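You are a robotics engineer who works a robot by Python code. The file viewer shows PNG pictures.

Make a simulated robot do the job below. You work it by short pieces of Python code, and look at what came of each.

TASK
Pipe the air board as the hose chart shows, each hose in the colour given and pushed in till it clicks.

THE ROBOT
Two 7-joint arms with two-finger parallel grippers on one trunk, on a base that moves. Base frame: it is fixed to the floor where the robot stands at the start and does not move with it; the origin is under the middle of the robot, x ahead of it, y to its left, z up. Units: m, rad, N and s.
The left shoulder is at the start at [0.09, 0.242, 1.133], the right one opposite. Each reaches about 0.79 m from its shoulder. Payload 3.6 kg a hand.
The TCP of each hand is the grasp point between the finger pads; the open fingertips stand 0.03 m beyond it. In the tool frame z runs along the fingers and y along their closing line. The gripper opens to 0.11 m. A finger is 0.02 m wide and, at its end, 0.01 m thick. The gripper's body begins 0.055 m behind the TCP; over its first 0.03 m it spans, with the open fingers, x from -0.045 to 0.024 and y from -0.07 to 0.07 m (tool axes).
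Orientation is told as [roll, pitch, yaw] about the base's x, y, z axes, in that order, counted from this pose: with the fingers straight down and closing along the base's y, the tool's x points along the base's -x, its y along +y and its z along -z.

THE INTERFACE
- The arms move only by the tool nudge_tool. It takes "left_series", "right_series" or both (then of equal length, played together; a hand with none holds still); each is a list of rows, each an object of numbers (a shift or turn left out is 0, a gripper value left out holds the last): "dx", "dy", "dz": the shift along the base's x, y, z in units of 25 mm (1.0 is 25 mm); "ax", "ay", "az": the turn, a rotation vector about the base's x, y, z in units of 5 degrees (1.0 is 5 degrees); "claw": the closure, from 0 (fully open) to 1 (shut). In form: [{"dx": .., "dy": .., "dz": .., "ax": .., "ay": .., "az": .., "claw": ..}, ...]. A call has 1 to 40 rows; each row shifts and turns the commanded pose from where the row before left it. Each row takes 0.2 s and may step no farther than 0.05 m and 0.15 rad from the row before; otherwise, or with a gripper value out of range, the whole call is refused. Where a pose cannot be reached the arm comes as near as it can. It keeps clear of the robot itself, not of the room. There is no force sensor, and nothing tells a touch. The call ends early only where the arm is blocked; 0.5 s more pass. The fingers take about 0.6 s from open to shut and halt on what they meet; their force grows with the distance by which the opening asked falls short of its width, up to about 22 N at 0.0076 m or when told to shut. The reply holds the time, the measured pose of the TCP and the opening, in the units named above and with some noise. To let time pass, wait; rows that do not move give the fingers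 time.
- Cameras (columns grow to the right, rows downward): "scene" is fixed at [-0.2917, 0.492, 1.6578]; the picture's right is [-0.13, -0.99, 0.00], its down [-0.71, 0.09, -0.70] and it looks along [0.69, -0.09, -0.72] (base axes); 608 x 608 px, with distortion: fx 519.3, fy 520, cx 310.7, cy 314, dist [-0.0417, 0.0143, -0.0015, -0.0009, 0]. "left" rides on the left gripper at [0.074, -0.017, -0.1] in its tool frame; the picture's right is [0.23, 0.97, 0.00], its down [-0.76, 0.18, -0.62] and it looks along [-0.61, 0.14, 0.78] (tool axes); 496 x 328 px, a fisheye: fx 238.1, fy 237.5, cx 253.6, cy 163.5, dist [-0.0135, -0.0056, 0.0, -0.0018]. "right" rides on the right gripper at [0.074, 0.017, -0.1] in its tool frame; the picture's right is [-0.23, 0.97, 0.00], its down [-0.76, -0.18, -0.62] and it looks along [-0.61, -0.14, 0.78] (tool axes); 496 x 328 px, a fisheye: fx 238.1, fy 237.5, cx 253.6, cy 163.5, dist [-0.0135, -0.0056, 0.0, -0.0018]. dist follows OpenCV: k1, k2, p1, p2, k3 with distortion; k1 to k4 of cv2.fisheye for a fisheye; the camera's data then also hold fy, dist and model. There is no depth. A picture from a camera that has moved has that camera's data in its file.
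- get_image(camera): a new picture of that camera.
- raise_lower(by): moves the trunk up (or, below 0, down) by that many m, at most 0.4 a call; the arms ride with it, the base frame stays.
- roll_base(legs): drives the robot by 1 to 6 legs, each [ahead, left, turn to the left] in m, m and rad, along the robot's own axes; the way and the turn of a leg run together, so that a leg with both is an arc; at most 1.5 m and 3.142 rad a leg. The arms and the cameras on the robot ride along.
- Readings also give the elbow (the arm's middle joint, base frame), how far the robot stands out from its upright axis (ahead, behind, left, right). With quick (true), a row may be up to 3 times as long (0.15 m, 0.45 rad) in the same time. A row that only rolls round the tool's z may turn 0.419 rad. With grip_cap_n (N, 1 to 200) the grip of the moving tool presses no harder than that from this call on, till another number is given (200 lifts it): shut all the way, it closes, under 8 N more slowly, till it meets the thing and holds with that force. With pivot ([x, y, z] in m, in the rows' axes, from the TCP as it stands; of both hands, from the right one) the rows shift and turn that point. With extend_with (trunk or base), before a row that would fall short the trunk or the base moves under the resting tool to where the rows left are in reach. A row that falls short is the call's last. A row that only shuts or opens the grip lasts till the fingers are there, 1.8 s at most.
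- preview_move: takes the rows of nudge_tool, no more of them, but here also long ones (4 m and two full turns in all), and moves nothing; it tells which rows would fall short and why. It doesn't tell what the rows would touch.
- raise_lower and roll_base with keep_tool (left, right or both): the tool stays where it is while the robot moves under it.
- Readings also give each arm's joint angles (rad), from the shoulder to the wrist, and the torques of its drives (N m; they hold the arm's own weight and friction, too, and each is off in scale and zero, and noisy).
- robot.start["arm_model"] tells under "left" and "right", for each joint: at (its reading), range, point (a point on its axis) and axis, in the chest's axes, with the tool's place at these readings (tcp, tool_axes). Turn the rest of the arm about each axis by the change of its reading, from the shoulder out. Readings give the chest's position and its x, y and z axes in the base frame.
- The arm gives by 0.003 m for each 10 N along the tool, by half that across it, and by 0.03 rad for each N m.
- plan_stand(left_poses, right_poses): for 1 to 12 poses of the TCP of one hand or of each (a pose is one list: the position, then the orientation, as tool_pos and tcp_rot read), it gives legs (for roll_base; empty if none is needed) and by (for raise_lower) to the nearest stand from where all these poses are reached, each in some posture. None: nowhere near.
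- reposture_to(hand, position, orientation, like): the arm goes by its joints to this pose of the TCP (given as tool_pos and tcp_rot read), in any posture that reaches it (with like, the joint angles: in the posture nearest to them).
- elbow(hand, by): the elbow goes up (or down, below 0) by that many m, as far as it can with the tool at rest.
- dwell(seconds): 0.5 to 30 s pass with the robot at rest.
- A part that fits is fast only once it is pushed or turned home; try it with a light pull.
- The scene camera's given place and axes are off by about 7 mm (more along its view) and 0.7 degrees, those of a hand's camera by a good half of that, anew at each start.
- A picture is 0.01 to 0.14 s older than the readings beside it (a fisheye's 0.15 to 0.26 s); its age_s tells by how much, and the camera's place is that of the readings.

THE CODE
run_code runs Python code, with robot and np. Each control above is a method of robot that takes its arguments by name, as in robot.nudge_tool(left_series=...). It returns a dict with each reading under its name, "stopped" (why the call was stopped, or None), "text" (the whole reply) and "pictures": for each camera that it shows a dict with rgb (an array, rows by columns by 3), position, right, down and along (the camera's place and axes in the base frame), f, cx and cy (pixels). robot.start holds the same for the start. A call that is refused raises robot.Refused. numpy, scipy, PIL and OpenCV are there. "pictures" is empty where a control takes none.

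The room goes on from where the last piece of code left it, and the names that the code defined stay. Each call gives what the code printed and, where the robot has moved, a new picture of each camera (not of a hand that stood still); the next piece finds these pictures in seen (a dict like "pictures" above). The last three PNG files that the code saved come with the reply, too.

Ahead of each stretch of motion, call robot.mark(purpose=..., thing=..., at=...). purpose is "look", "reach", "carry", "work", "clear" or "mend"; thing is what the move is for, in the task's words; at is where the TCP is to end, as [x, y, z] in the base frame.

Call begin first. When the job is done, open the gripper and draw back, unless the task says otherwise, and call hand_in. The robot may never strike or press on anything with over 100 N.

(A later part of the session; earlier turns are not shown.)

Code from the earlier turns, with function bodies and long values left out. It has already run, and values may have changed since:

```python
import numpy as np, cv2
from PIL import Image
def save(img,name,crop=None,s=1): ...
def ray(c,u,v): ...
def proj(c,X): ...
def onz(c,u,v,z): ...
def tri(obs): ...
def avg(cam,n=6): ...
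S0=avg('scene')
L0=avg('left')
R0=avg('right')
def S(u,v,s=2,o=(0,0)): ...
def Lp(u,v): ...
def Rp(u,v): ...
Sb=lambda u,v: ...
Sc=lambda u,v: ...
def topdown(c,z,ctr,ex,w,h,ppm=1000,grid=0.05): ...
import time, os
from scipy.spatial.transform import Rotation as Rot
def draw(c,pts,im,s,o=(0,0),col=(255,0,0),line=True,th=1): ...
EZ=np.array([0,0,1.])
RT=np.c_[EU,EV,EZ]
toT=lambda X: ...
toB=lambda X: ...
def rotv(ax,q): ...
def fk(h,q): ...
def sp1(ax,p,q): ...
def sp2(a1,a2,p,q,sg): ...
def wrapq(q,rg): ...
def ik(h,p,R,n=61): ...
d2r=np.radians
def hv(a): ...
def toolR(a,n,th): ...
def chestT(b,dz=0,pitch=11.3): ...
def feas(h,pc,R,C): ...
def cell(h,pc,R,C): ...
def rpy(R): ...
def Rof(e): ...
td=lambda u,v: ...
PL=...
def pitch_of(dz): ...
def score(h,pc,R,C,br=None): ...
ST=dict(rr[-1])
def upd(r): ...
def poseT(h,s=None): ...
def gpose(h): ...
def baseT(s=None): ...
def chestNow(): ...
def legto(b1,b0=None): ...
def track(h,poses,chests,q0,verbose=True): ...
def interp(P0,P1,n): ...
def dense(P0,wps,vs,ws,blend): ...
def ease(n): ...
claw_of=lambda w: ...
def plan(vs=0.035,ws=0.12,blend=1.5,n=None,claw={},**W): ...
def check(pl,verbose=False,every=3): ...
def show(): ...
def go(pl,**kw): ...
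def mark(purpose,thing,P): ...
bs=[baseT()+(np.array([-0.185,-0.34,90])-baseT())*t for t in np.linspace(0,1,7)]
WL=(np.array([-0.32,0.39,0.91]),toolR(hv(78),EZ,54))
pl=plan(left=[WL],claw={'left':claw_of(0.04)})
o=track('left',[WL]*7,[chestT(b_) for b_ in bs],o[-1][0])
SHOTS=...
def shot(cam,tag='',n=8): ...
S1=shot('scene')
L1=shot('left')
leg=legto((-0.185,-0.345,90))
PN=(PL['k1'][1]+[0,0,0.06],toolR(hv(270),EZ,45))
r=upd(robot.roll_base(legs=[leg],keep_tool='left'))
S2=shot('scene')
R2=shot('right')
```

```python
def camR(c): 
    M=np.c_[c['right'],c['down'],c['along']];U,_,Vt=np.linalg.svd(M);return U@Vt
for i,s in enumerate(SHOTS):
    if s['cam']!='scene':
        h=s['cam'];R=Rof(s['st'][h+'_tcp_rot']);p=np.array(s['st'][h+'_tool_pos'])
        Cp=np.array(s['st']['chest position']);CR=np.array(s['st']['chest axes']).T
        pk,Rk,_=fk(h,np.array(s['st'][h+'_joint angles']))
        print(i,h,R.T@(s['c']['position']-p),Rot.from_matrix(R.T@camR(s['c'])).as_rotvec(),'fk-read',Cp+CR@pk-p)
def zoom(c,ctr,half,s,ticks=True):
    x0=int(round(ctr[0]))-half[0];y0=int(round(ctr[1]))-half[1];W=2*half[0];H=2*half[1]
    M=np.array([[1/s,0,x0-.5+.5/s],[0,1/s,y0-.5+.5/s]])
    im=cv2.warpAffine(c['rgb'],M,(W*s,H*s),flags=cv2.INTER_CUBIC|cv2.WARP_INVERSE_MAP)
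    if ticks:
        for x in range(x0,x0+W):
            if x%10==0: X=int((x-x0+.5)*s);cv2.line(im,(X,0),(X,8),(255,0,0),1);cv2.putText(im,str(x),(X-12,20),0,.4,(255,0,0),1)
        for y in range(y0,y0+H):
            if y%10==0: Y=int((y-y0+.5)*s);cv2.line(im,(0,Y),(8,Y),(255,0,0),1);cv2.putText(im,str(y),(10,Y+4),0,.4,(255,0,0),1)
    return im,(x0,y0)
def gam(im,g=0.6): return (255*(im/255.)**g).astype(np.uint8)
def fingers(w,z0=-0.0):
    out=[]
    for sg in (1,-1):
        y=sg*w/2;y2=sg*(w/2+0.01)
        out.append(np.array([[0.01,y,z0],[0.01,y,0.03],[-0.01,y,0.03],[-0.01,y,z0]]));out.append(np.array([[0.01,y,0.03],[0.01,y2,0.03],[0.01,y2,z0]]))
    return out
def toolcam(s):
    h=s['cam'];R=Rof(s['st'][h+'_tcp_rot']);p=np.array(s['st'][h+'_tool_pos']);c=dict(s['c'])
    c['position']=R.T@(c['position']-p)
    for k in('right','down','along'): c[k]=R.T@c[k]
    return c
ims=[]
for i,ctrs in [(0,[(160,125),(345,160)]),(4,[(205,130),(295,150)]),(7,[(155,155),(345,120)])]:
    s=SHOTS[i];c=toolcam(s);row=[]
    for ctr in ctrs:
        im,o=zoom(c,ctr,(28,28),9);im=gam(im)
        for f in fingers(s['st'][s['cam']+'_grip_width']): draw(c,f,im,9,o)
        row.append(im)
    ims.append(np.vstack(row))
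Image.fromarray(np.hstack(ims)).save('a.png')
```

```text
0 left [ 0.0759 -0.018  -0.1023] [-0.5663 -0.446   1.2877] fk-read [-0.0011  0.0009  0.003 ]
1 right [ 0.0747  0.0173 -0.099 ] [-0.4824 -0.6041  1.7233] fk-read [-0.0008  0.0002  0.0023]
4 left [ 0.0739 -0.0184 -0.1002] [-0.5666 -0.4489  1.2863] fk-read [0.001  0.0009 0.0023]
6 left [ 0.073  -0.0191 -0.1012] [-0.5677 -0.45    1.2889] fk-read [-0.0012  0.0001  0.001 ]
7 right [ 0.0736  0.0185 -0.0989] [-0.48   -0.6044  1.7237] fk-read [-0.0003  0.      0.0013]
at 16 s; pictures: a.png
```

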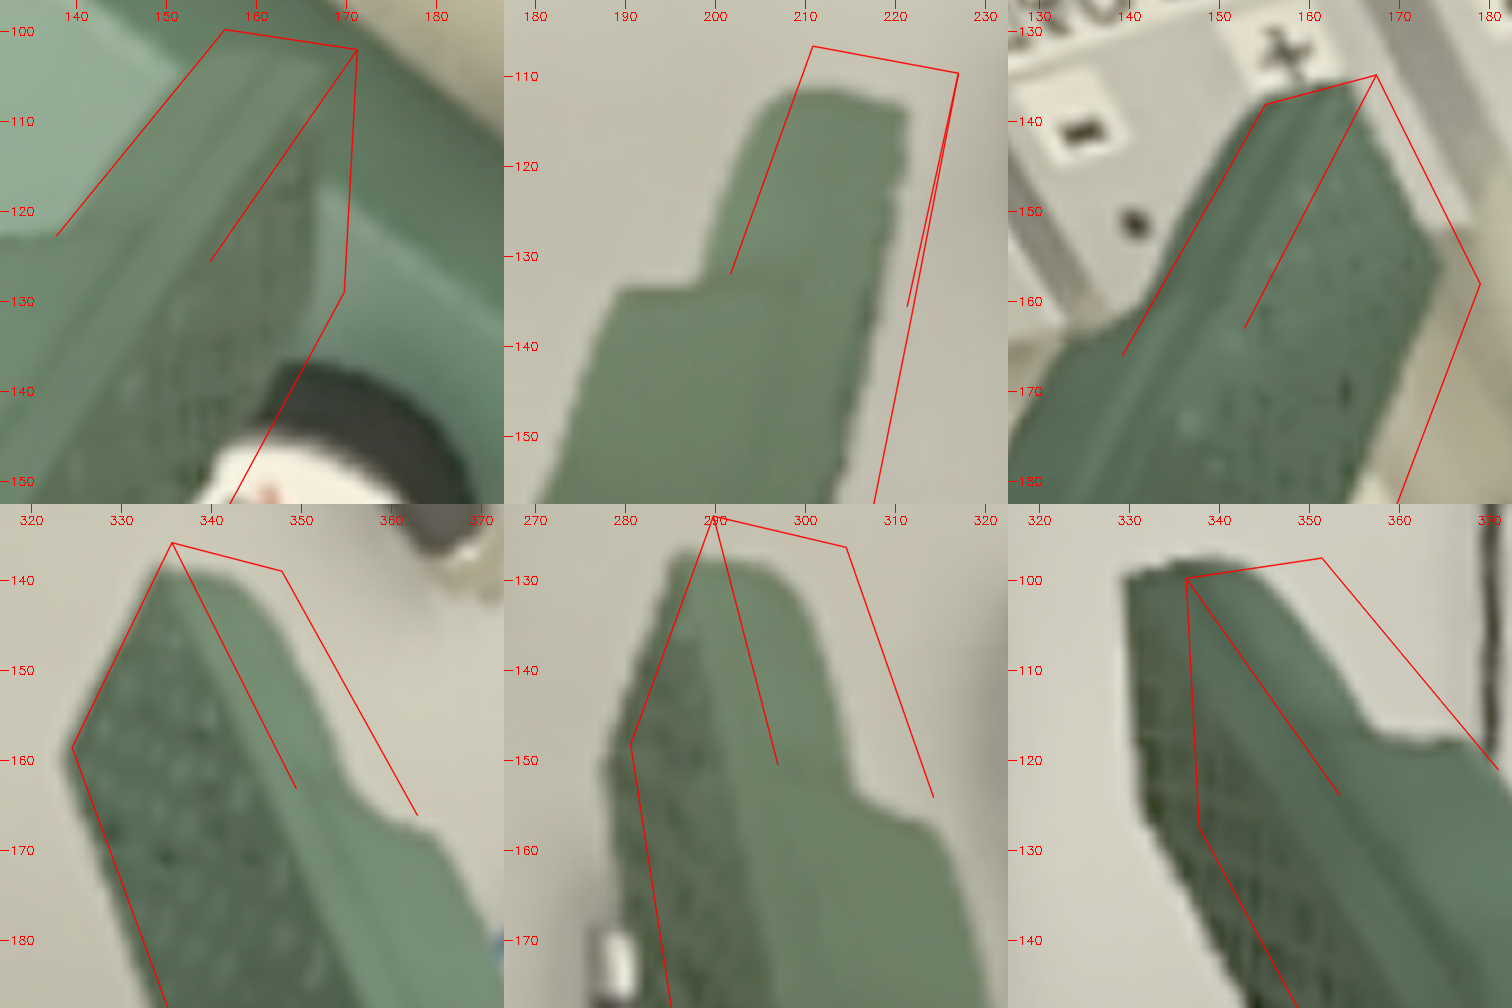

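```python
from scipy.optimize import least_squares
from scipy.ndimage import map_coordinates
NAMES=['P','1A','1B','2A','2B','3A','3B','4A','4B','AIR','TAIL+','TAIL-','UNL+','UNL-','SW+','SW-','LOAD+','LOAD-']
IDX=np.array([[-1,0]]+[[i,0] for i in range(8)]+[[-1,1]]+[[i+.5,1] for i in range(8)],float)
def camT(c):
    c=dict(c);c['position']=toT(c['position'])
    for k in('right','down','along'): c[k]=RT.T@c[k]
    return c
def blob(c,X,uv=None,rad=0.003,srch=0):
    """fit a disc of radius rad, flat at X, to the picture; c has the frame of X"""
    p=proj(c,[X,X+[1e-3,0,0],X+[0,1e-3,0]]);J=np.c_[p[1]-p[0],p[2]-p[0]]/1e-3;Ji=np.linalg.inv(J)
    uv=p[0] if uv is None else np.array(uv,float)
    g=c['rgb'].astype(float);Rm=np.linalg.norm(J,2)*rad
    n=int(np.ceil(Rm+3.5));best=None
    if not(n<uv[0]<g.shape[1]-n-1 and n<uv[1]<g.shape[0]-n-1): return None
    x0,y0=int(round(uv[0])),int(round(uv[1]));yy,xx=np.mgrid[y0-n:y0+n+1,x0-n:x0+n+1];I=g[yy,xx].mean(-1)
    def model(u,v,r):
        d=np.stack([xx-u,yy-v],-1);e=d@Ji.T;rho=np.linalg.norm(e,axis=-1)+1e-9
        gr=np.linalg.norm((e/rho[...,None])@Ji,axis=-1)+1e-9
        return (r-rho)/gr
    m=model(uv[0],uv[1],rad)>-3.0
    def res(x,full=False):
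        f=1/(1+np.exp(-np.clip(model(x[0],x[1],x[2]*1e-3)/0.42,-30,30)))
        A=np.c_[f[m],np.ones(m.sum()),(xx-x0)[m],(yy-y0)[m]];co=np.linalg.lstsq(A,I[m],rcond=None)[0];r=A@co-I[m]
        return (r,co) if full else np.r_[r,(x[2]-rad*1e3)*10]
    s=least_squares(res,[uv[0],uv[1],rad*1e3]);r,co=res(s.x,True)
    return s.x[:2],s.x[2],co[0],r.std()
PORT={n:np.array([0.046*i[0]+0.001,0.153*i[1],0.84]) for n,i in zip(NAMES,IDX)}
f3=lambda u,v,s=3,o=(0,0):((u+.5)/s-.5+o[0],(v+.5)/s-.5+o[1])
clk={7:{n:f3(*p) for n,p in {'P':(710,31),'1A':(597,65),'1B':(494,103),'2A':(403,145),'2B':(326,184),'3A':(261,222),'3B':(208,257),'4A':(163,288),'4B':(127,316),'AIR':(801,361),'TAIL+':(659,394),'TAIL-':(571,415),'UNL-':(423,456),'SW+':(363,472),'SW-':(311,489),'LOAD+':(265,503),'LOAD-':(227,516)}.items()},
 0:{n:f3(*p) for n,p in {'P':(99,123),'1A':(73,215),'1B':(58,293),'AIR':(351,340),'TAIL+':(290,453)}.items()},
 1:{n:f3(*p,4,(300,0)) for n,p in {'1A':(738,218),'1B':(702,299),'2A':(659,380),'2B':(612,461),'3A':(560,541),'3B':(506,617)}.items()},
 3:{n:f3(*p,5,(230,190)) for n,p in {'P':(682,773),'1A':(720,700),'1B':(756,629),'2A':(790,562),'2B':(823,499),'3A':(854,438),'3B':(883,380),'4A':(911,325),'4B':(938,273),'AIR':(352,661),'TAIL+':(418,559),'TAIL-':(460,496),'UNL+':(498,436),'UNL-':(538,378),'SW+':(573,323),'SW-':(608,271),'LOAD+':(641,220),'LOAD-':(672,174)}.items()}}
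OBS={}
for i,d in clk.items():
    c=camT(SHOTS[i]['c']);OBS[i]={}
    for n,uv in d.items():
        b_=blob(c,PORT[n],uv)
        if b_ is None: continue
        print(i,n,np.round(b_[0],2),np.round(b_[0]-uv,2),'r %.2f amp %.0f rms %.1f'%b_[1:]);OBS[i][n]=b_[0]
```

```text
7 P [236.51   9.99] [ 0.18 -0.01] r 3.13 amp -84 rms 4.0
7 1A [198.54  21.42] [-0.12  0.09] r 3.19 amp -84 rms 3.8
7 1B [164.21  34.37] [-0.12  0.37] r 3.27 amp -119 rms 4.1
7 2A [133.99  47.89] [-0.01 -0.11] r 3.41 amp -133 rms 2.8
7 2B [108.28  61.23] [-0.05  0.23] r 3.26 amp -117 rms 3.8
7 3A [86.84 73.83] [0.17 0.17] r 3.19 amp -122 rms 3.5
7 3B [68.96 85.37] [-0.04  0.04] r 3.09 amp -123 rms 4.4
7 4A [54.22 95.88] [0.22 0.21] r 2.89 amp -127 rms 4.3
7 4B [ 41.84 105.13] [-0.16  0.13] r 2.37 amp -134 rms 2.8
7 AIR [266.73 120.05] [0.06 0.05] r 2.52 amp -68 rms 2.9
7 TAIL+ [219.2 130.9] [-0.13 -0.1 ] r 3.21 amp -144 rms 3.2
7 TAIL- [190.11 138.11] [0.11 0.11] r 3.17 amp -143 rms 4.0
7 UNL- [140.56 151.4 ] [-0.11 -0.27] r 2.77 amp -128 rms 15.3
7 SW+ [120.52 157.28] [-0.15  0.28] r 2.99 amp -119 rms 2.8
7 SW- [103.14 162.69] [-0.19  0.03] r 2.75 amp -121 rms 2.9
7 LOAD+ [ 88.16 167.37] [0.16 0.03] r 2.52 amp -125 rms 2.8
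7 LOAD- [ 75.31 171.69] [-0.02  0.02] r 1.87 amp -121 rms 3.1
0 P [32.52 41.05] [-0.14  0.38] r 2.95 amp -116 rms 3.3
0 1A [24.09 71.45] [0.09 0.11] r 2.61 amp -113 rms 2.8
0 1B [18.7  97.58] [-0.3   0.25] r 2.36 amp -107 rms 2.1
0 AIR [116.93 112.98] [ 0.27 -0.02] r 4.01 amp 85 rms 5.2
0 TAIL+ [ 96.46 150.75] [0.13 0.08] r 3.48 amp -46 rms 1.6
1 1A [483.91  54.7 ] [-0.22  0.57] r 2.52 amp -121 rms 21.0
1 1B [475.03  74.34] [-0.09 -0.04] r 2.70 amp -134 rms 4.1
1 2A [464.46  94.65] [0.09 0.02] r 2.58 amp -164 rms 4.7
1 2B [452.53 115.  ] [-0.09  0.12] r 2.53 amp -167 rms 3.1
1 3A [439.59 134.88] [-0.04  0.01] r 2.48 amp -171 rms 4.2
1 3B [426.12 153.88] [-0.01  0.01] r 2.84 amp -130 rms 3.6
3 P [366.  344.2] [-0. -0.] r 2.67 amp -246 rms 10.3
3 1A [373.62 329.45] [ 0.02 -0.15] r 2.66 amp -255 rms 8.7
3 1B [380.83 315.42] [0.03 0.02] r 2.20 amp -264 rms 7.2
3 2A [387.68 301.98] [ 0.08 -0.02] r 2.80 amp -200 rms 6.2
3 2B [394.18 289.36] [-0.02 -0.04] r 2.12 amp -247 rms 5.2
3 3A [400.39 277.33] [-0.01  0.13] r 1.81 amp -286 rms 6.5
3 3B [406.28 265.68] [0.08 0.08] r 1.73 amp -290 rms 6.8
3 4A [411.88 254.66] [0.08 0.06] r 1.74 amp -271 rms 7.3
3 4B [417.32 244.15] [ 0.12 -0.05] r 1.98 amp -196 rms 6.8
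3 AIR [299.92 321.78] [-0.08 -0.02] r 1.91 amp -99 rms 2.9
3 TAIL+ [313.19 301.52] [-0.01  0.12] r 2.14 amp -211 rms 6.1
3 TAIL- [321.56 288.9 ] [-0.04  0.1 ] r 2.19 amp -180 rms 4.3
3 UNL+ [329.46 276.77] [ 0.26 -0.03] r 2.08 amp -204 rms 6.0
3 UNL- [337.   265.22] [-0.2   0.02] r 2.22 amp -195 rms 5.6
3 SW+ [344.23 254.24] [0.03 0.04] r 1.98 amp -191 rms 5.7
3 SW- [351.18 243.74] [-0.02 -0.06] r 1.96 amp -220 rms 6.5
3 LOAD+ [357.67 233.74] [-0.13  0.14] r 1.71 amp -220 rms 7.6
3 LOAD- [364.09 224.17] [ 0.09 -0.23] r 1.56 amp -187 rms 5.7
at 16 s; pictures: none, as the robot has not moved
```

```python
ims=[]
for i,ctr in [(4,(244,115)),(6,(228,118)),(4,(330,148)),(6,(268,182)),(4,(139,122)),(4,(128,71))]:
    im,o=zoom(SHOTS[i]['c'],ctr,(22,26),10);ims.append(im)
Image.fromarray(np.vstack([np.hstack(ims[:3]),np.hstack(ims[3:])])).save('a.png')
```

```text
at 16 s; pictures: a.png
```

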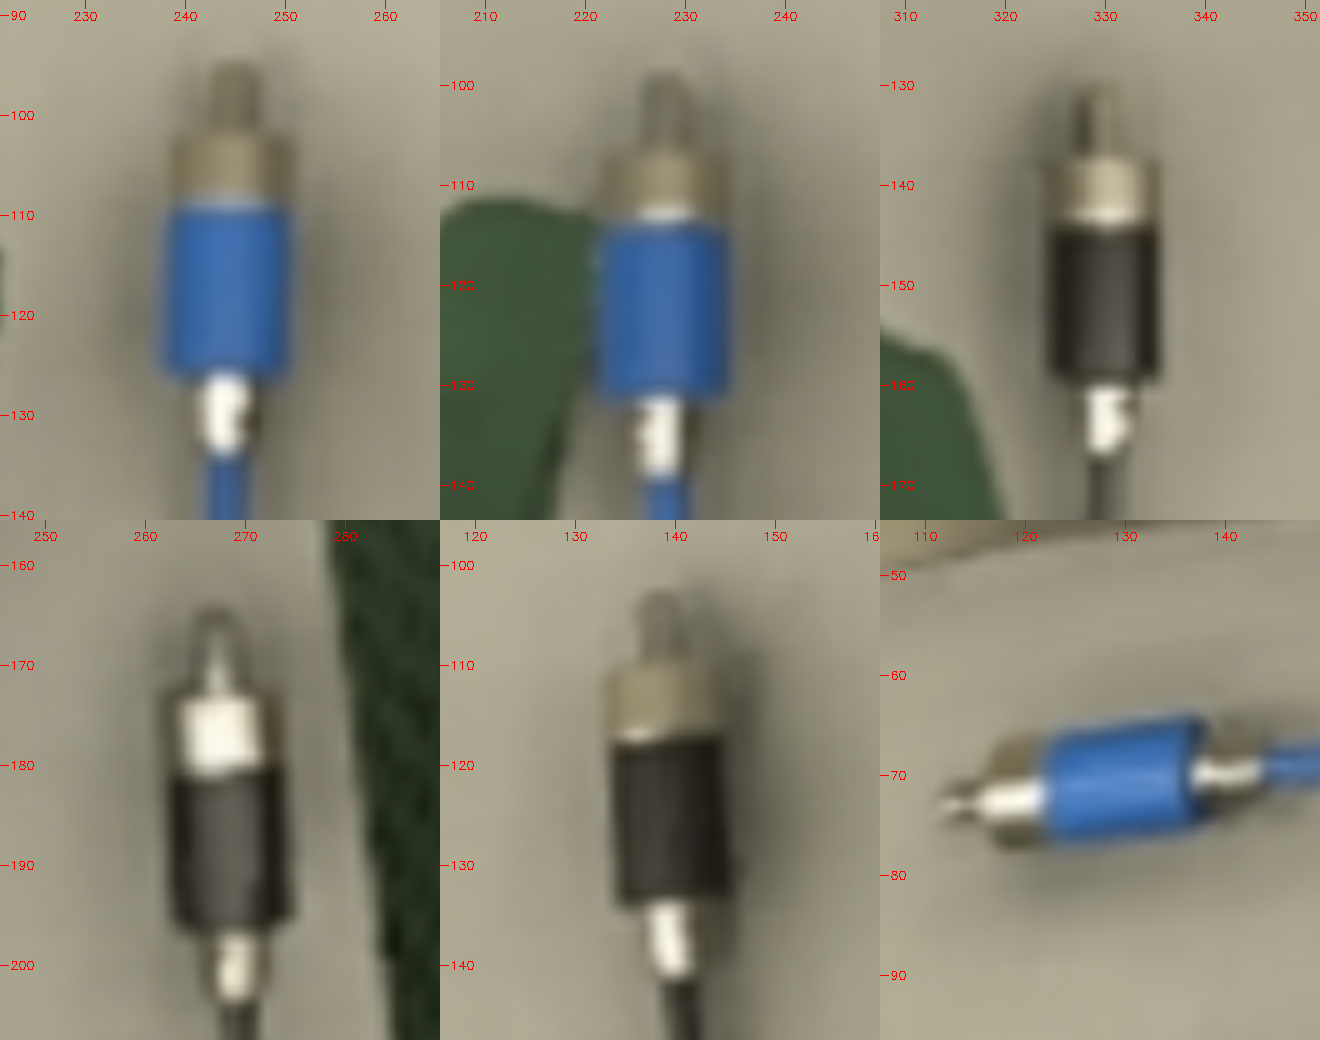

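```python
PARTS=[(-0.034,-0.021,0.0022),(-0.021,-0.013,0.0035),(-0.013,0.005,0.0069),(0.005,0.013,0.0069),(0.013,0.021,0.0028)]
_t=np.linspace(0,2*np.pi,28,endpoint=False)
def perp(a):
    e=np.cross(a,[0.13,0.21,0.97]) if abs(a[2])<0.8 else np.cross(a,[1,0,0]);e/=np.linalg.norm(e);return e,np.cross(a,e)
def hull(p):
    return p[cv2.convexHull(p.astype(np.float32),returnPoints=False)[:,0]]
def sdist(H,pix):
    E=np.roll(H,-1,0)-H;Ln=np.linalg.norm(E,axis=1);k=Ln>1e-6;E=E[k]/Ln[k,None];H0=H[k];N=np.c_[E[:,1],-E[:,0]]
    N*=np.sign(((H0-H.mean(0))*N).sum(1))[:,None]
    return (pix@N.T-(H0*N).sum(1)).max(1)
def plughulls(c,P,a,parts=None):
    e1,e2=perp(a);ring=np.cos(_t)[:,None]*e1+np.sin(_t)[:,None]*e2
    return [hull(proj(c,np.vstack([P+a*s0+r*ring,P+a*s1+r*ring]))) for s0,s1,r in (parts or PARTS)]
def plugres(c,P,a,pix,I,parts=None,blur=0.36):
    parts=parts or PARTS;H=plughulls(c,P,a,parts);sc=(c['position']-P)@a
    order=np.argsort([-max(s0-sc,sc-s1,0) for s0,s1,r in parts]);n=len(pix)
    D=[sdist(h,pix) for h in H];M=[1/(1+np.exp(np.clip(d/blur,-30,30))) for d in D]
    vis=[None]*len(parts);rem=np.ones(n)
    for i in order[::-1]: vis[i]=M[i]*rem;rem=rem*(1-M[i])
    p0,p1=proj(c,[P,P+a*0.01]);u=(p1-p0)/np.linalg.norm(p1-p0);lat=(pix-p0)@np.array([-u[1],u[0]]);lon=(pix-p0)@u
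    ppm=c['f']/np.linalg.norm(P-c['position']);B=[]
    for i,(s0,s1,r) in enumerate(parts):
        t=np.clip(lat/(r*ppm),-1,1);deg=[0,2,2,3,2][i] if len(parts)==5 else 2
        B+=[vis[i]*t**k for k in range(deg+1)]
    sh=np.exp(-np.maximum(np.minimum(D[2],D[3]),0)/(0.008*ppm))
    B+=[rem,rem*lat/20,rem*lon/20,rem*sh,rem*sh*lat/20,rem*sh*lon/20]
    A=np.array(B).T;co=np.linalg.solve(A.T@A+1e-3*np.eye(A.shape[1]),A.T@I)
    return (A@co-I).ravel()
def patch(c,P,a,excl=(),pad=3.5,green=True):
    H=plughulls(c,P,a);al=np.vstack(H);lo=np.maximum(al.min(0)-8,0).astype(int);hi=np.minimum(al.max(0)+8,[c['rgb'].shape[1]-1,c['rgb'].shape[0]-1]).astype(int)
    yy,xx=np.mgrid[lo[1]:hi[1]+1,lo[0]:hi[0]+1];pix=np.c_[xx.ravel(),yy.ravel()].astype(float)
    m=np.min([sdist(h,pix) for h in H[1:]],0)<pad
    for e in excl: m&=sdist(e,pix)>1.0
    g=c['rgb'].astype(float)
    if green:
        gm=((g[...,1]>g[...,0]*1.18+2)&(g[...,1]>g[...,2]*1.12+2)).astype(np.uint8);gm=cv2.morphologyEx(gm,cv2.MORPH_OPEN,np.ones((2,2),np.uint8));gm=cv2.dilate(gm,np.ones((3,3),np.uint8))
        m&=gm[yy.ravel(),xx.ravel()]==0
    pix=pix[m];return pix,g[pix[:,1].astype(int),pix[:,0].astype(int)]
def fitflat(c,P,yaw,freez=False,excl=(),search=0.006):
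    P=np.array(P,float)
    if search:
        best=[];pix,I=patch(c,P,hv(yaw),excl,pad=3+search*c['f']/np.linalg.norm(P-c['position']))
        for du in np.linspace(-search,search,7):
            for dv in np.linspace(-search,search,7):
                best.append((np.square(plugres(c,P+[du,dv,0],hv(yaw),pix,I,blur=0.6)).mean(),du,dv))
        _,du,dv=min(best);P=P+[du,dv,0]
    for it in range(2):
        pix,I=patch(c,P,hv(yaw),excl);d=(P-c['position'])/np.linalg.norm(P-c['position'])
        f=lambda x:(P+np.array([x[0],x[1],0])*1e-3+(d*x[3]*1e-3 if freez else 0),yaw+x[2])
        s=least_squares(lambda x:np.r_[plugres(c,f(x)[0],hv(f(x)[1]),pix,I),x[3]*.01],np.zeros(4),diff_step=None,loss='soft_l1',f_scale=12,jac=lambda x:numjac(lambda y:np.r_[plugres(c,f(y)[0],hv(f(y)[1]),pix,I),y[3]*.01],x,[.08,.08,.3,.5]),max_nfev=15)
        P,yaw=f(s.x)
    return P,yaw,float(np.sqrt(np.mean(s.fun**2)))
def numjac(f,x,h):
    return np.array([(f(x+np.eye(len(x))[i]*h[i])-f(x-np.eye(len(x))[i]*h[i]))/(2*h[i]) for i in range(len(x))]).T
def drawplug(c,P,a,im,s,o,col=(255,0,0)):
    for H in plughulls(c,P,a)[1:]:
        cv2.polylines(im,[np.round(((H-o+.5)*s-.5)*16).astype(np.int32)],True,col,1,cv2.LINE_AA,4)
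def tile(ims,nc=4,name='a.png'):
    h=max(i.shape[0] for i in ims);w=max(i.shape[1] for i in ims);nr=-(-len(ims)//nc);out=np.zeros((nr*h,min(nc,len(ims))*w,3),np.uint8)
    for k,i in enumerate(ims): out[k//nc*h:k//nc*h+i.shape[0],k%nc*w:k%nc*w+i.shape[1]]=i
    Image.fromarray(out).save(name)
t0=time.time();ims=[]
PY={('k1',0):90,('k2',0):90,('b',0):90,('k3',0):90,('k4',0):92,('bb',0):180,('bb',1):0,('k1',1):270,('k2',1):270,('b',1):270,('k3',1):270,('k4',1):275,('r1',1):270,('r2',1):265,('y',0):185,('y',1):5,('r2',0):80,('r1',0):85}
todo={0:[('k1',0),('k2',0),('b',0),('k3',0),('k4',0)],4:[('k1',0),('b',0),('k4',0),('bb',0),('bb',1)],6:[('k2',0),('b',0),('k4',0),('bb',0),('bb',1)],7:[('k3',0),('k4',0),('y',0),('r1',1),('r2',1)],1:[('y',0)],
 2:[('k1',0),('k2',0),('b',0),('k3',0),('k4',0),('bb',0),('bb',1),('k1',1),('k2',1),('b',1),('k3',1),('k4',1),('r1',1),('r2',1),('y',0),('y',1),('r2',0)]}
for i,ks in todo.items():
    c=camT(SHOTS[i]['c']);OBS.setdefault(i,{})
    for k in ks:
        P0=PL[k[0]][k[1]]*[1,1,0]+[0,0,0.802]+hv(PY[k])*0.004
        P,yaw,rms=fitflat(c,P0,PY[k],search=0.009 if i in(7,1) else 0.006)
        print(i,k,P,round(yaw,1),round(rms,1));OBS[i][k]=proj(c,P)[0]
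        im,o=zoom(c,OBS[i][k],(20,20),5,False);drawplug(c,P,hv(yaw),im,5,o);cv2.putText(im,f'{i}{k}',(2,12),0,.45,(255,0,0));ims.append(im)
tile(ims,8);print(time.time()-t0)
```

```text
0 ('k1', 0) [-0.2124  0.3845  0.802 ] 90.9 8.2
0 ('k2', 0) [-0.2716  0.3501  0.802 ] 92.6 9.1
0 ('b', 0) [-0.3124  0.4233  0.802 ] 89.2 11.1
0 ('k3', 0) [-0.3536  0.3462  0.802 ] 91.0 10.1
0 ('k4', 0) [-0.43    0.4185  0.802 ] 94.4 10.9
4 ('k1', 0) [-0.2184  0.3788  0.802 ] 90.4 9.3
4 ('b', 0) [-0.3168  0.4169  0.802 ] 87.9 8.4
4 ('k4', 0) [-0.4328  0.4125  0.802 ] 94.3 9.8
4 ('bb', 0) [-0.4513  0.4749  0.802 ] 175.8 13.8
4 ('bb', 1) [-0.033   0.4725  0.802 ] 0.2 6.6
6 ('k2', 0) [-0.2759  0.3453  0.802 ] 91.1 14.0
6 ('b', 0) [-0.3162  0.4171  0.802 ] 86.7 8.4
6 ('k4', 0) [-0.4322  0.4127  0.802 ] 93.8 10.4
6 ('bb', 0) [-0.4507  0.4754  0.802 ] 176.5 13.6
6 ('bb', 1) [-0.033   0.4722  0.802 ] -0.3 7.1
7 ('k3', 0) [-0.3472  0.3389  0.802 ] 91.6 7.7
7 ('k4', 0) [-0.4221  0.4085  0.802 ] 96.7 7.9
7 ('y', 0) [ 0.168  -0.0936  0.802 ] 187.4 16.7
7 ('r1', 1) [ 0.4247 -0.0041  0.802 ] 276.1 15.9
7 ('r2', 1) [ 0.478  -0.0076  0.802 ] 261.7 11.4
1 ('y', 0) [ 0.1738 -0.1066  0.802 ] 186.5 21.1
2 ('k1', 0) [-0.2134  0.3817  0.802 ] 90.1 9.3
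2 ('k2', 0) [-0.2724  0.347   0.802 ] 92.0 11.5
2 ('b', 0) [-0.3133  0.4198  0.802 ] 87.9 9.7
2 ('k3', 0) [-0.3543  0.3428  0.802 ] 90.8 9.9
2 ('k4', 0) [-0.4309  0.4145  0.802 ] 94.2 10.2
2 ('bb', 0) [-0.4498  0.4759  0.802 ] 183.7 14.2
2 ('bb', 1) [-0.0264  0.477   0.802 ] -1.9 9.1
2 ('k1', 1) [-0.2165 -0.0415  0.802 ] 268.9 14.6
2 ('k2', 1) [-0.2604 -0.076   0.802 ] 271.1 14.0
2 ('b', 1) [-0.3273 -0.0028  0.802 ] 268.5 12.6
2 ('k3', 1) [-0.3537 -0.0805  0.802 ] 269.8 14.4
2 ('k4', 1) [-0.3971 -0.0069  0.802 ] 274.4 15.0
2 ('r1', 1) [ 0.4316 -0.0142  0.802 ] 270.4 10.4
2 ('r2', 1) [ 0.4895 -0.0118  0.802 ] 263.8 11.4
2 ('y', 0) [ 0.1731 -0.1022  0.802 ] 187.3 12.3
2 ('y', 1) [ 0.5987 -0.0681  0.802 ] 5.4 10.2
2 ('r2', 0) [0.5516 0.4059 0.802 ] 78.8 9.8
37.395681619644165
at 16 s; pictures: a.png
```

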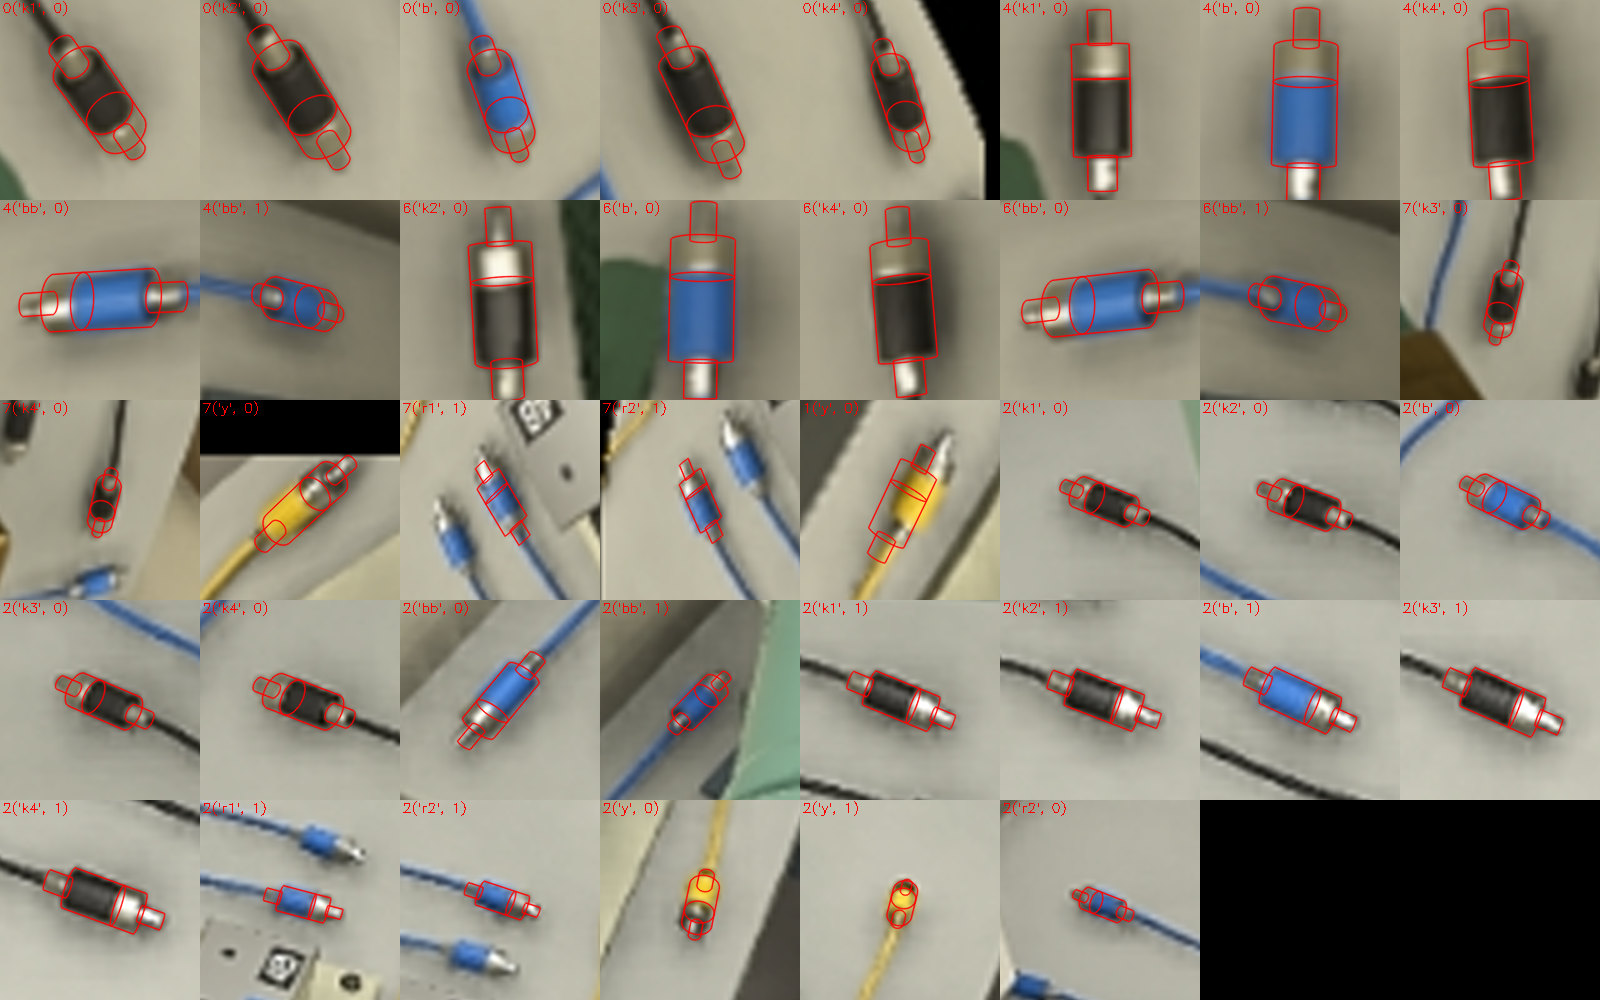

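```python
OBS[1].pop(('y',0),None);OBS[1].pop('1A',None);OBS[7].pop('UNL-',None)
FOBS=[('left',.1097,-1,1,(167.6,103.8)),('left',.1097,-1,-1,(166.7,129.8)),('left',.1097,1,1,(333.7,138.5)),('left',.1097,1,-1,(323.4,159.6)),
('left',.0397,-1,1,(221.4,113.2)),('left',.0397,1,1,(285.7,126.5)),('left',.0397,1,-1,(277.2,151.1)),
('right',.11,-1,1,(164.5,135.6)),('right',.11,-1,-1,(174.8,155.9)),('right',.11,1,1,(329.2,99.6)),('right',.11,1,-1,(331.2,125.5))]
def mkcam(c,p,R):
    c=dict(c);c['position']=p;c['right'],c['down'],c['along']=R.T;return c
def mounts():
    M={}
    for h,sg in(('left',-1),('right',1)):
        T=[toolcam(s) for s in SHOTS if s['cam']==h]
        M[h]=(np.array([0.074,sg*0.017,-0.1]),Rot.from_matrix([camR(t) for t in T]).mean().as_matrix(),np.mean([t['position'] for t in T],0))
    return M
MT=mounts();print(MT)
def pert(p,R,x): return p+R@x[:3]*1e-3,R@Rot.from_rotvec(d2r(x[3:6])).as_matrix()
def portsOf(b):
    Rz=rotv([0,0,1],d2r(b[3]))
    return {n:np.array([b[0]*1e-3,b[1]*1e-3,0.84+b[2]*1e-3])+Rz@np.array([(0.046+b[4]*1e-3)*i[0]+(b[6]*1e-3 if i[1] and i[0]>0 else 0),(0.153+b[5]*1e-3)*i[1],0]) for n,i in zip(NAMES,IDX)}
def BA(sp=0.7,sr=0.1,src='cam',verbose=True):
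    pk=sorted({k for d in OBS.values() for k in d if not isinstance(k,str)});sh=[i for i in OBS if SHOTS[i]['cam']!='scene' and OBS[i]]
    base={}
    for i in OBS:
        s=SHOTS[i];c=camT(s['c']);base[i]=(c['position'],camR(c))
        if s['cam']!='scene' and src!='cam':
            p,R=poseT(s['cam'],s['st']);m=MT[s['cam']];q=(p+R@m[0],R@m[1])
            base[i]=q if src=='tool' else ((q[0]+base[i][0])/2,Rot.from_matrix([q[1],base[i][1]]).mean().as_matrix())
    P0={}
    for k in pk:
        i=[i for i in OBS if k in OBS[i]][0];P0[k]=onz(camT(SHOTS[i]['c']),*OBS[i][k],0.802)
    def unpack(x):
        cal=dict(scene=x[0:6],left=x[6:12],right=x[12:18]);b=x[18:25];zp=0.802+x[25]*1e-3;fo=x[26:30]
        pl={k:np.r_[P0[k][:2]+x[30+2*j:32+2*j]*1e-3,zp] for j,k in enumerate(pk)};n=30+2*len(pk)
        return cal,b,zp,fo,pl,{i:x[n+6*j:n+6*j+6] for j,i in enumerate(sh)}
    def res(x,det=False):
        cal,b,zp,fo,pl,nz=unpack(x);X={**portsOf(b),**pl};r=[];dd={}
        for i,d in OBS.items():
            if not d: continue
            s=SHOTS[i];p,R=base[i]
            if i in nz: p,R=pert(p,R,nz[i])
            c=mkcam(s['c'],*pert(p,R,cal[s['cam']]));e=proj(c,[X[k] for k in d])-np.array(list(d.values()));dd[i]=e
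            r.append((e/np.array([0.15 if isinstance(k,str) else 0.25 for k in d])[:,None]).ravel())
        e=[]
        for h,w,sy,sx,uv in FOBS:
            c=mkcam(L0,*pert(MT[h][0],MT[h][1],cal[h]));e.append(proj(c,[sx*(0.01+fo[3]*1e-3)+fo[0]*1e-3,sy*(w/2+fo[1]*1e-3),0.03+fo[2]*1e-3])[0]-uv)
        dd['f']=np.array(e);r.append(np.ravel(e)/0.6)
        r+=[cal['scene']/[5,5,7,.5,.5,.5],cal['left']/[3,3,3,.3,.3,.3],cal['right']/[3,3,3,.3,.3,.3],fo/[.4,.5,.7,.5]]+[v/np.repeat([sp,sr],3) for v in nz.values()]
        return dd if det else np.concatenate(r)
    s=least_squares(res,np.zeros(30+2*len(pk)+6*len(sh)),loss='soft_l1',f_scale=2);cal,b,zp,fo,pl,nz=unpack(s.x)
    sd=np.sqrt(np.diag(np.linalg.inv(s.jac.T@s.jac)))
    print(src,sp,sr,'cost %.1f'%s.cost,'n',len(s.fun),'board',b,'zp %.4f'%zp,'sd z',sd[[20,25]].round(2))
    if verbose:
        for k in cal: print(k,cal[k].round(2))
        print('sd left',sd[6:12].round(2),'fo',fo.round(2))
        for i,e in res(s.x,True).items(): print(i,'rms %.2f'%np.sqrt((e**2).mean()),nz[i].round(2) if i in nz else '')
    return dict(cal=cal,ports=portsOf(b),zp=zp,pl=pl,nz=nz,fo=fo,det=res(s.x,True))
for src in('cam','tool','avg'):
    BA(0.05,0.01,src,False);BA(0.7,0.1,src,False)
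SOL=BA(0.7,0.1,'avg');print(SOL['det']['f'].round(1))
```

```text
{'left': (array([ 0.074, -0.017, -0.1  ]), array([[ 0.2276, -0.7626, -0.6055],
       [ 0.9738,  0.1776,  0.1424],
       [-0.001 , -0.6221,  0.783 ]]), array([ 0.0743, -0.0185, -0.1012])), 'right': (array([ 0.074,  0.017, -0.1  ]), array([[-0.2274, -0.7598, -0.6091],
       [ 0.9738, -0.1782, -0.1412],
       [-0.0012, -0.6252,  0.7804]]), array([ 0.0742,  0.0179, -0.0989]))}
cam 0.05 0.01 cost 58.2 n 236 board [-4.5743  4.0903  2.9627 -0.1925 -1.055  -3.2989  0.0244] zp 0.8038 sd z [1.06 1.21]
cam 0.7 0.1 cost 41.6 n 236 board [-4.3952  4.2768  2.8449 -0.1228 -0.9773 -3.1717 -0.0436] zp 0.8043 sd z [1.23 1.33]
tool 0.05 0.01 cost 80.8 n 236 board [-2.9612  4.7803  1.7497 -0.2352 -0.934  -2.9139  0.0838] zp 0.8033 sd z [1.02 1.2 ]
tool 0.7 0.1 cost 40.6 n 236 board [-2.8864  4.7818  2.2987 -0.1853 -0.912  -2.9676 -0.0042] zp 0.8040 sd z [1.22 1.33]
avg 0.05 0.01 cost 62.1 n 236 board [-3.7684  4.4419  2.3644 -0.2118 -0.9968 -3.1086  0.0563] zp 0.8035 sd z [1.03 1.2 ]
avg 0.7 0.1 cost 39.5 n 236 board [-3.6369  4.5338  2.5799 -0.1543 -0.946  -3.0743 -0.0239] zp 0.8042 sd z [1.22 1.33]
avg 0.7 0.1 cost 39.5 n 236 board [-3.6369  4.5338  2.5799 -0.1543 -0.946  -3.0743 -0.0239] zp 0.8042 sd z [1.22 1.33]
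scene [-3.01  2.4  11.53  0.02 -0.05  0.21]
left [ 1.3  -1.49 -2.03  0.05  0.06 -0.19]
right [ 4.94  0.43 -3.34 -0.04  0.01  0.23]
sd left [0.33 0.63 1.1  0.14 0.1  0.1 ] fo [-0.07  0.47 -0.02 -0.47]
7 rms 0.17 [ 0.04  0.46 -0.37  0.02 -0.    0.01]
0 rms 0.07 [ 0.44 -0.63  0.    0.04 -0.02 -0.  ]
1 rms 0.03 [-0.13  0.34  0.03 -0.06 -0.02  0.02]
3 rms 0.05 
4 rms 0.05 [ 0.69 -0.27  0.36  0.01  0.04 -0.02]
6 rms 0.08 [-0.34  0.4  -0.02 -0.03  0.02 -0.  ]
2 rms 0.28 
f rms 0.34 
[[-0.3  0.1]
 [-0.5 -0.2]
 [ 0.4 -0.2]
 [ 0.   0.5]
 [ 0.5  0.3]
 [-0.2  0.2]
 [-0.2 -0.6]
 [-0.1 -0.6]
 [ 0.5  0.5]
 [-0.1 -0.1]
 [-0.2 -0.2]]
at 16 s; pictures: none, as the robot has not moved
```

```python
import inspect
def portsOf(b):
    Rz=rotv([0,0,1],d2r(b[3]))
    return {n:np.array([b[0]*1e-3,b[1]*1e-3,0.84+b[2]*1e-3])+Rz@np.array([0.045*i[0],0.150*i[1],0]) for n,i in zip(NAMES,IDX)}
def BA(sp=0.6,sr=0.08,verbose=True):
    pk=sorted({k for d in OBS.values() for k in d if not isinstance(k,str)});sh=[i for i in OBS if SHOTS[i]['cam']!='scene' and OBS[i]]
    base={i:basecam(SHOTS[i]) for i in OBS};P0={}
    for k in pk:
        i=[i for i in OBS if k in OBS[i]][0];P0[k]=onz(camT(SHOTS[i]['c']),*OBS[i][k],0.802)
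    def unpack(x):
        cal=dict(scene=x[0:6],left=x[6:12],right=x[12:18]);b=x[18:22];zp=0.802+(x[20]+x[22])*1e-3;fo=x[23:27]
        pl={k:np.r_[P0[k][:2]+x[27+2*j:29+2*j]*1e-3,zp] for j,k in enumerate(pk)};n=27+2*len(pk)
        return cal,b,zp,fo,pl,{i:x[n+6*j:n+6*j+6] for j,i in enumerate(sh)}
    def res(x,det=False):
        cal,b,zp,fo,pl,nz=unpack(x);X={**portsOf(b),**pl};r=[];dd={}
        for i,d in OBS.items():
            if not d: continue
            s=SHOTS[i];p,R=base[i]
            if i in nz: p,R=pert(p,R,nz[i])
            c=mkcam(s['c'],*pert(p,R,cal[s['cam']]));e=proj(c,[X[k] for k in d])-np.array(list(d.values()));dd[i]=e
            r.append((e/np.array([0.15 if isinstance(k,str) else 0.25 for k in d])[:,None]).ravel())
        e=[]
        for h,w,sy,sx,uv in FOBS:
            c=mkcam(L0,*pert(MT[h][0],MT[h][1],cal[h]));e.append(proj(c,[sx*(0.01+fo[3]*1e-3)+fo[0]*1e-3,sy*(w/2+fo[1]*1e-3),0.03+fo[2]*1e-3])[0]-uv)
        dd['f']=np.array(e);r.append(np.ravel(e)/0.5)
        r+=[x[22:23]/0.7,cal['scene']/[5,5,8,.5,.5,.5],cal['left']/[3,3,3,.3,.3,.3],cal['right']/[3,3,3,.3,.3,.3],fo/[.4,.5,.7,.5]]+[v/np.repeat([sp,sr],3) for v in nz.values()]
        return dd if det else np.concatenate(r)
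    s=least_squares(res,np.zeros(27+2*len(pk)+6*len(sh)),loss='soft_l1',f_scale=2);cal,b,zp,fo,pl,nz=unpack(s.x)
    sd=np.sqrt(np.diag(np.linalg.inv(s.jac.T@s.jac)))
    print('cost %.1f'%s.cost,'n',len(s.fun),'board',b,'zp %.4f'%zp,'sd z',sd[[20,22]].round(2))
    if verbose:
        for k in cal: print(k,cal[k].round(2))
        print('sd left',sd[6:12].round(2),'right',sd[12:18].round(2),'fo',fo.round(2))
        for i,e in res(s.x,True).items(): print(i,'rms %.2f'%np.sqrt((e**2).mean()),nz[i].round(2) if i in nz else '')
    return dict(cal=cal,ports=portsOf(b),zp=zp,pl=pl,nz=nz,fo=fo,det=res(s.x,True))
def basecam(s):
    c=camT(s['c']);p0,R0_=c['position'],camR(c)
    if s['cam']=='scene': return p0,R0_
    p,R=poseT(s['cam'],s['st']);m=MT[s['cam']]
    return (p+R@m[0]+p0)/2,Rot.from_matrix([R@m[1],R0_]).mean().as_matrix()
def CAM(i):
    s=SHOTS[i];p,R=basecam(s)
    if i in SOL['nz']: p,R=pert(p,R,SOL['nz'][i])
    return mkcam(s['c'],*pert(p,R,SOL['cal'][s['cam']]))
def TCAM(i):
    s=SHOTS[i];h=s['cam'];return mkcam(s['c'],*pert(MT[h][0],MT[h][1],SOL['cal'][h]))
def TOOL(i):
    c=CAM(i);t=TCAM(i);R=camR(c)@camR(t).T;return c['position']-R@t['position'],R
SOL=BA();PORT=SOL['ports']
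for k,v in SOL['pl'].items(): print(k,v)
GP=np.array([-0.003,0,0.029]);TH={'left':38,'right':44}
PN=(SOL['pl'][('k1',1)]+[0,0,0.045],toolR(hv(269),EZ,44))
pl=plan(right=[(PN[0]+[0.04,0.02,0.06],interp(gpose('right'),PN,4)[2][1]),PN],claw={'right':claw_of(0.038)});check(pl)
```

```text
cost 42.6 n 237 board [-3.7657  4.3872  2.7464 -0.175 ] zp 0.8046 sd z [1.04 0.47]
scene [-2.19  1.55 11.06 -0.02 -0.09  0.24]
left [ 1.31 -1.4  -2.43  0.08  0.05 -0.16]
right [ 4.89  0.32 -3.56 -0.06  0.03  0.25]
sd left [0.29 0.6  1.01 0.13 0.09 0.08] right [0.3  0.54 0.96 0.09 0.08 0.07] fo [-0.04  0.58  0.03 -0.46]
7 rms 0.18 [-0.03  0.38 -0.42  0.01  0.01  0.02]
0 rms 0.07 [ 0.43 -0.51  0.05  0.03 -0.    0.01]
1 rms 0.03 [-0.06  0.18  0.15 -0.03 -0.02  0.01]
3 rms 0.05 
4 rms 0.06 [ 0.64 -0.28  0.28  0.01  0.03 -0.01]
6 rms 0.08 [-0.34  0.4  -0.08 -0.03  0.   -0.  ]
2 rms 0.29 
f rms 0.32 
('b', 0) [-0.3141  0.419   0.8046]
('b', 1) [-0.3291  0.0016  0.8046]
('bb', 0) [-0.4485  0.4764  0.8046]
('bb', 1) [-0.0305  0.4753  0.8046]
('k1', 0) [-0.2156  0.3812  0.8046]
('k1', 1) [-0.2201 -0.0368  0.8046]
('k2', 0) [-0.2737  0.3473  0.8046]
('k2', 1) [-0.2636 -0.0708  0.8046]
('k3', 0) [-0.3546  0.3432  0.8046]
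('k3', 1) [-0.3554 -0.075   0.8046]
('k4', 0) [-0.43    0.4142  0.8046]
('k4', 1) [-0.398  -0.0022  0.8046]
('r1', 1) [ 0.4181 -0.0077  0.8046]
('r2', 0) [0.5381 0.4029 0.8046]
('r2', 1) [ 0.4729 -0.0095  0.8046]
('y', 0) [ 0.1627 -0.0956  0.8046]
('y', 1) [ 0.5808 -0.0648  0.8046]
right rows 10 bad [] min margin 0.46 max d 0.483 end q [ 1.43  0.07 -1.58  1.48 -1.78  2.01 -2.39] elbow [0.06 0.04 1.03]
preview: every row is in reach
at 16 s; pictures: scene
```

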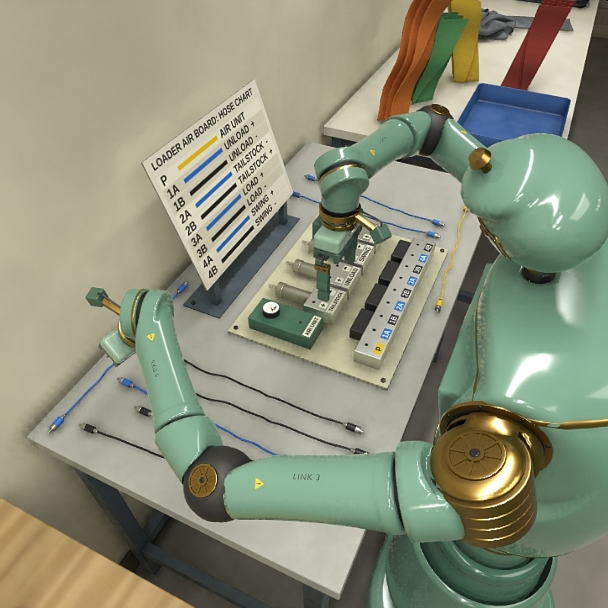

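```python
mark('reach','black hose for 4B, near plug',PN)
go(pl);show();time.sleep(0.4)
shot('right','pre k1N');i=len(SHOTS)-1;c=CAM(i);OBS[i]={};ims=[]
def meas(i,k,yaw=None,P0=None,search=0.004,add=True,freez=False):
    c=CAM(i);P0=SOL['pl'][k] if P0 is None else P0
    P,yaw,rms=fitflat(c,P0,PY[k] if yaw is None else yaw,search=search,freez=freez)
    print(i,k,P,'yaw %.1f rms %.1f'%(yaw,rms),'moved',np.round((P-P0)*1e3,1))
    if add: OBS.setdefault(i,{})[k]=proj(c,P)[0]
    im,o=zoom(c,proj(c,P)[0],(30,36),6);drawplug(c,P,hv(yaw),im,6,o);return P,yaw,im
for k in[('k1',1),('k2',1),('b',1),('k3',1),('k4',1)]:
    ims.append(meas(i,k)[2])
meas(i,('k1',1),add=False,freez=True)
tile(ims,5);save(c['rgb'],'b.png',None,3)
```

```text
right err mm [-3.4 -0.7  2. ] deg [-0.18  0.16 -0.07]
left G [-0.3021  0.3953  0.9041] z [ 0.133  0.571 -0.81 ] x [0.186 0.789 0.586] w 0.0397 q [ 1.4   0.36 -1.06  1.21  1.22 -1.45 -2.2 ] el [-0.5   0.04  1.04]
right G [-0.2235 -0.0375  0.8517] z [-0.015 -0.721 -0.692] x [-0.011 -0.692  0.722] w 0.0376 q [ 1.43  0.07 -1.58  1.48 -1.77  2.01 -2.39] el [0.06 0.04 1.03]
base [-0.1829 -0.3412 88.6363] chest [-0.182 -0.269  1.138] t 18.0
shot 8 right pre k1N
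8 ('k1', 1) [-0.2212 -0.0373  0.8046] yaw 269.6 rms 16.6 moved [-1.1 -0.4  0. ]
8 ('k2', 1) [-0.2652 -0.0713  0.8046] yaw 271.7 rms 15.2 moved [-1.6 -0.6  0. ]
8 ('b', 1) [-0.3315  0.001   0.8046] yaw 267.6 rms 17.5 moved [-2.4 -0.6  0. ]
8 ('k3', 1) [-0.358  -0.0755  0.8046] yaw 268.6 rms 17.4 moved [-2.6 -0.5  0. ]
8 ('k4', 1) [-0.4008 -0.0025  0.8046] yaw 272.8 rms 16.3 moved [-2.9 -0.2  0. ]
8 ('k1', 1) [-0.2202 -0.0391  0.7967] yaw 269.5 rms 16.3 moved [-0.1 -2.3 -7.9]
at 18 s; pictures: scene, right, a.png, b.png
```

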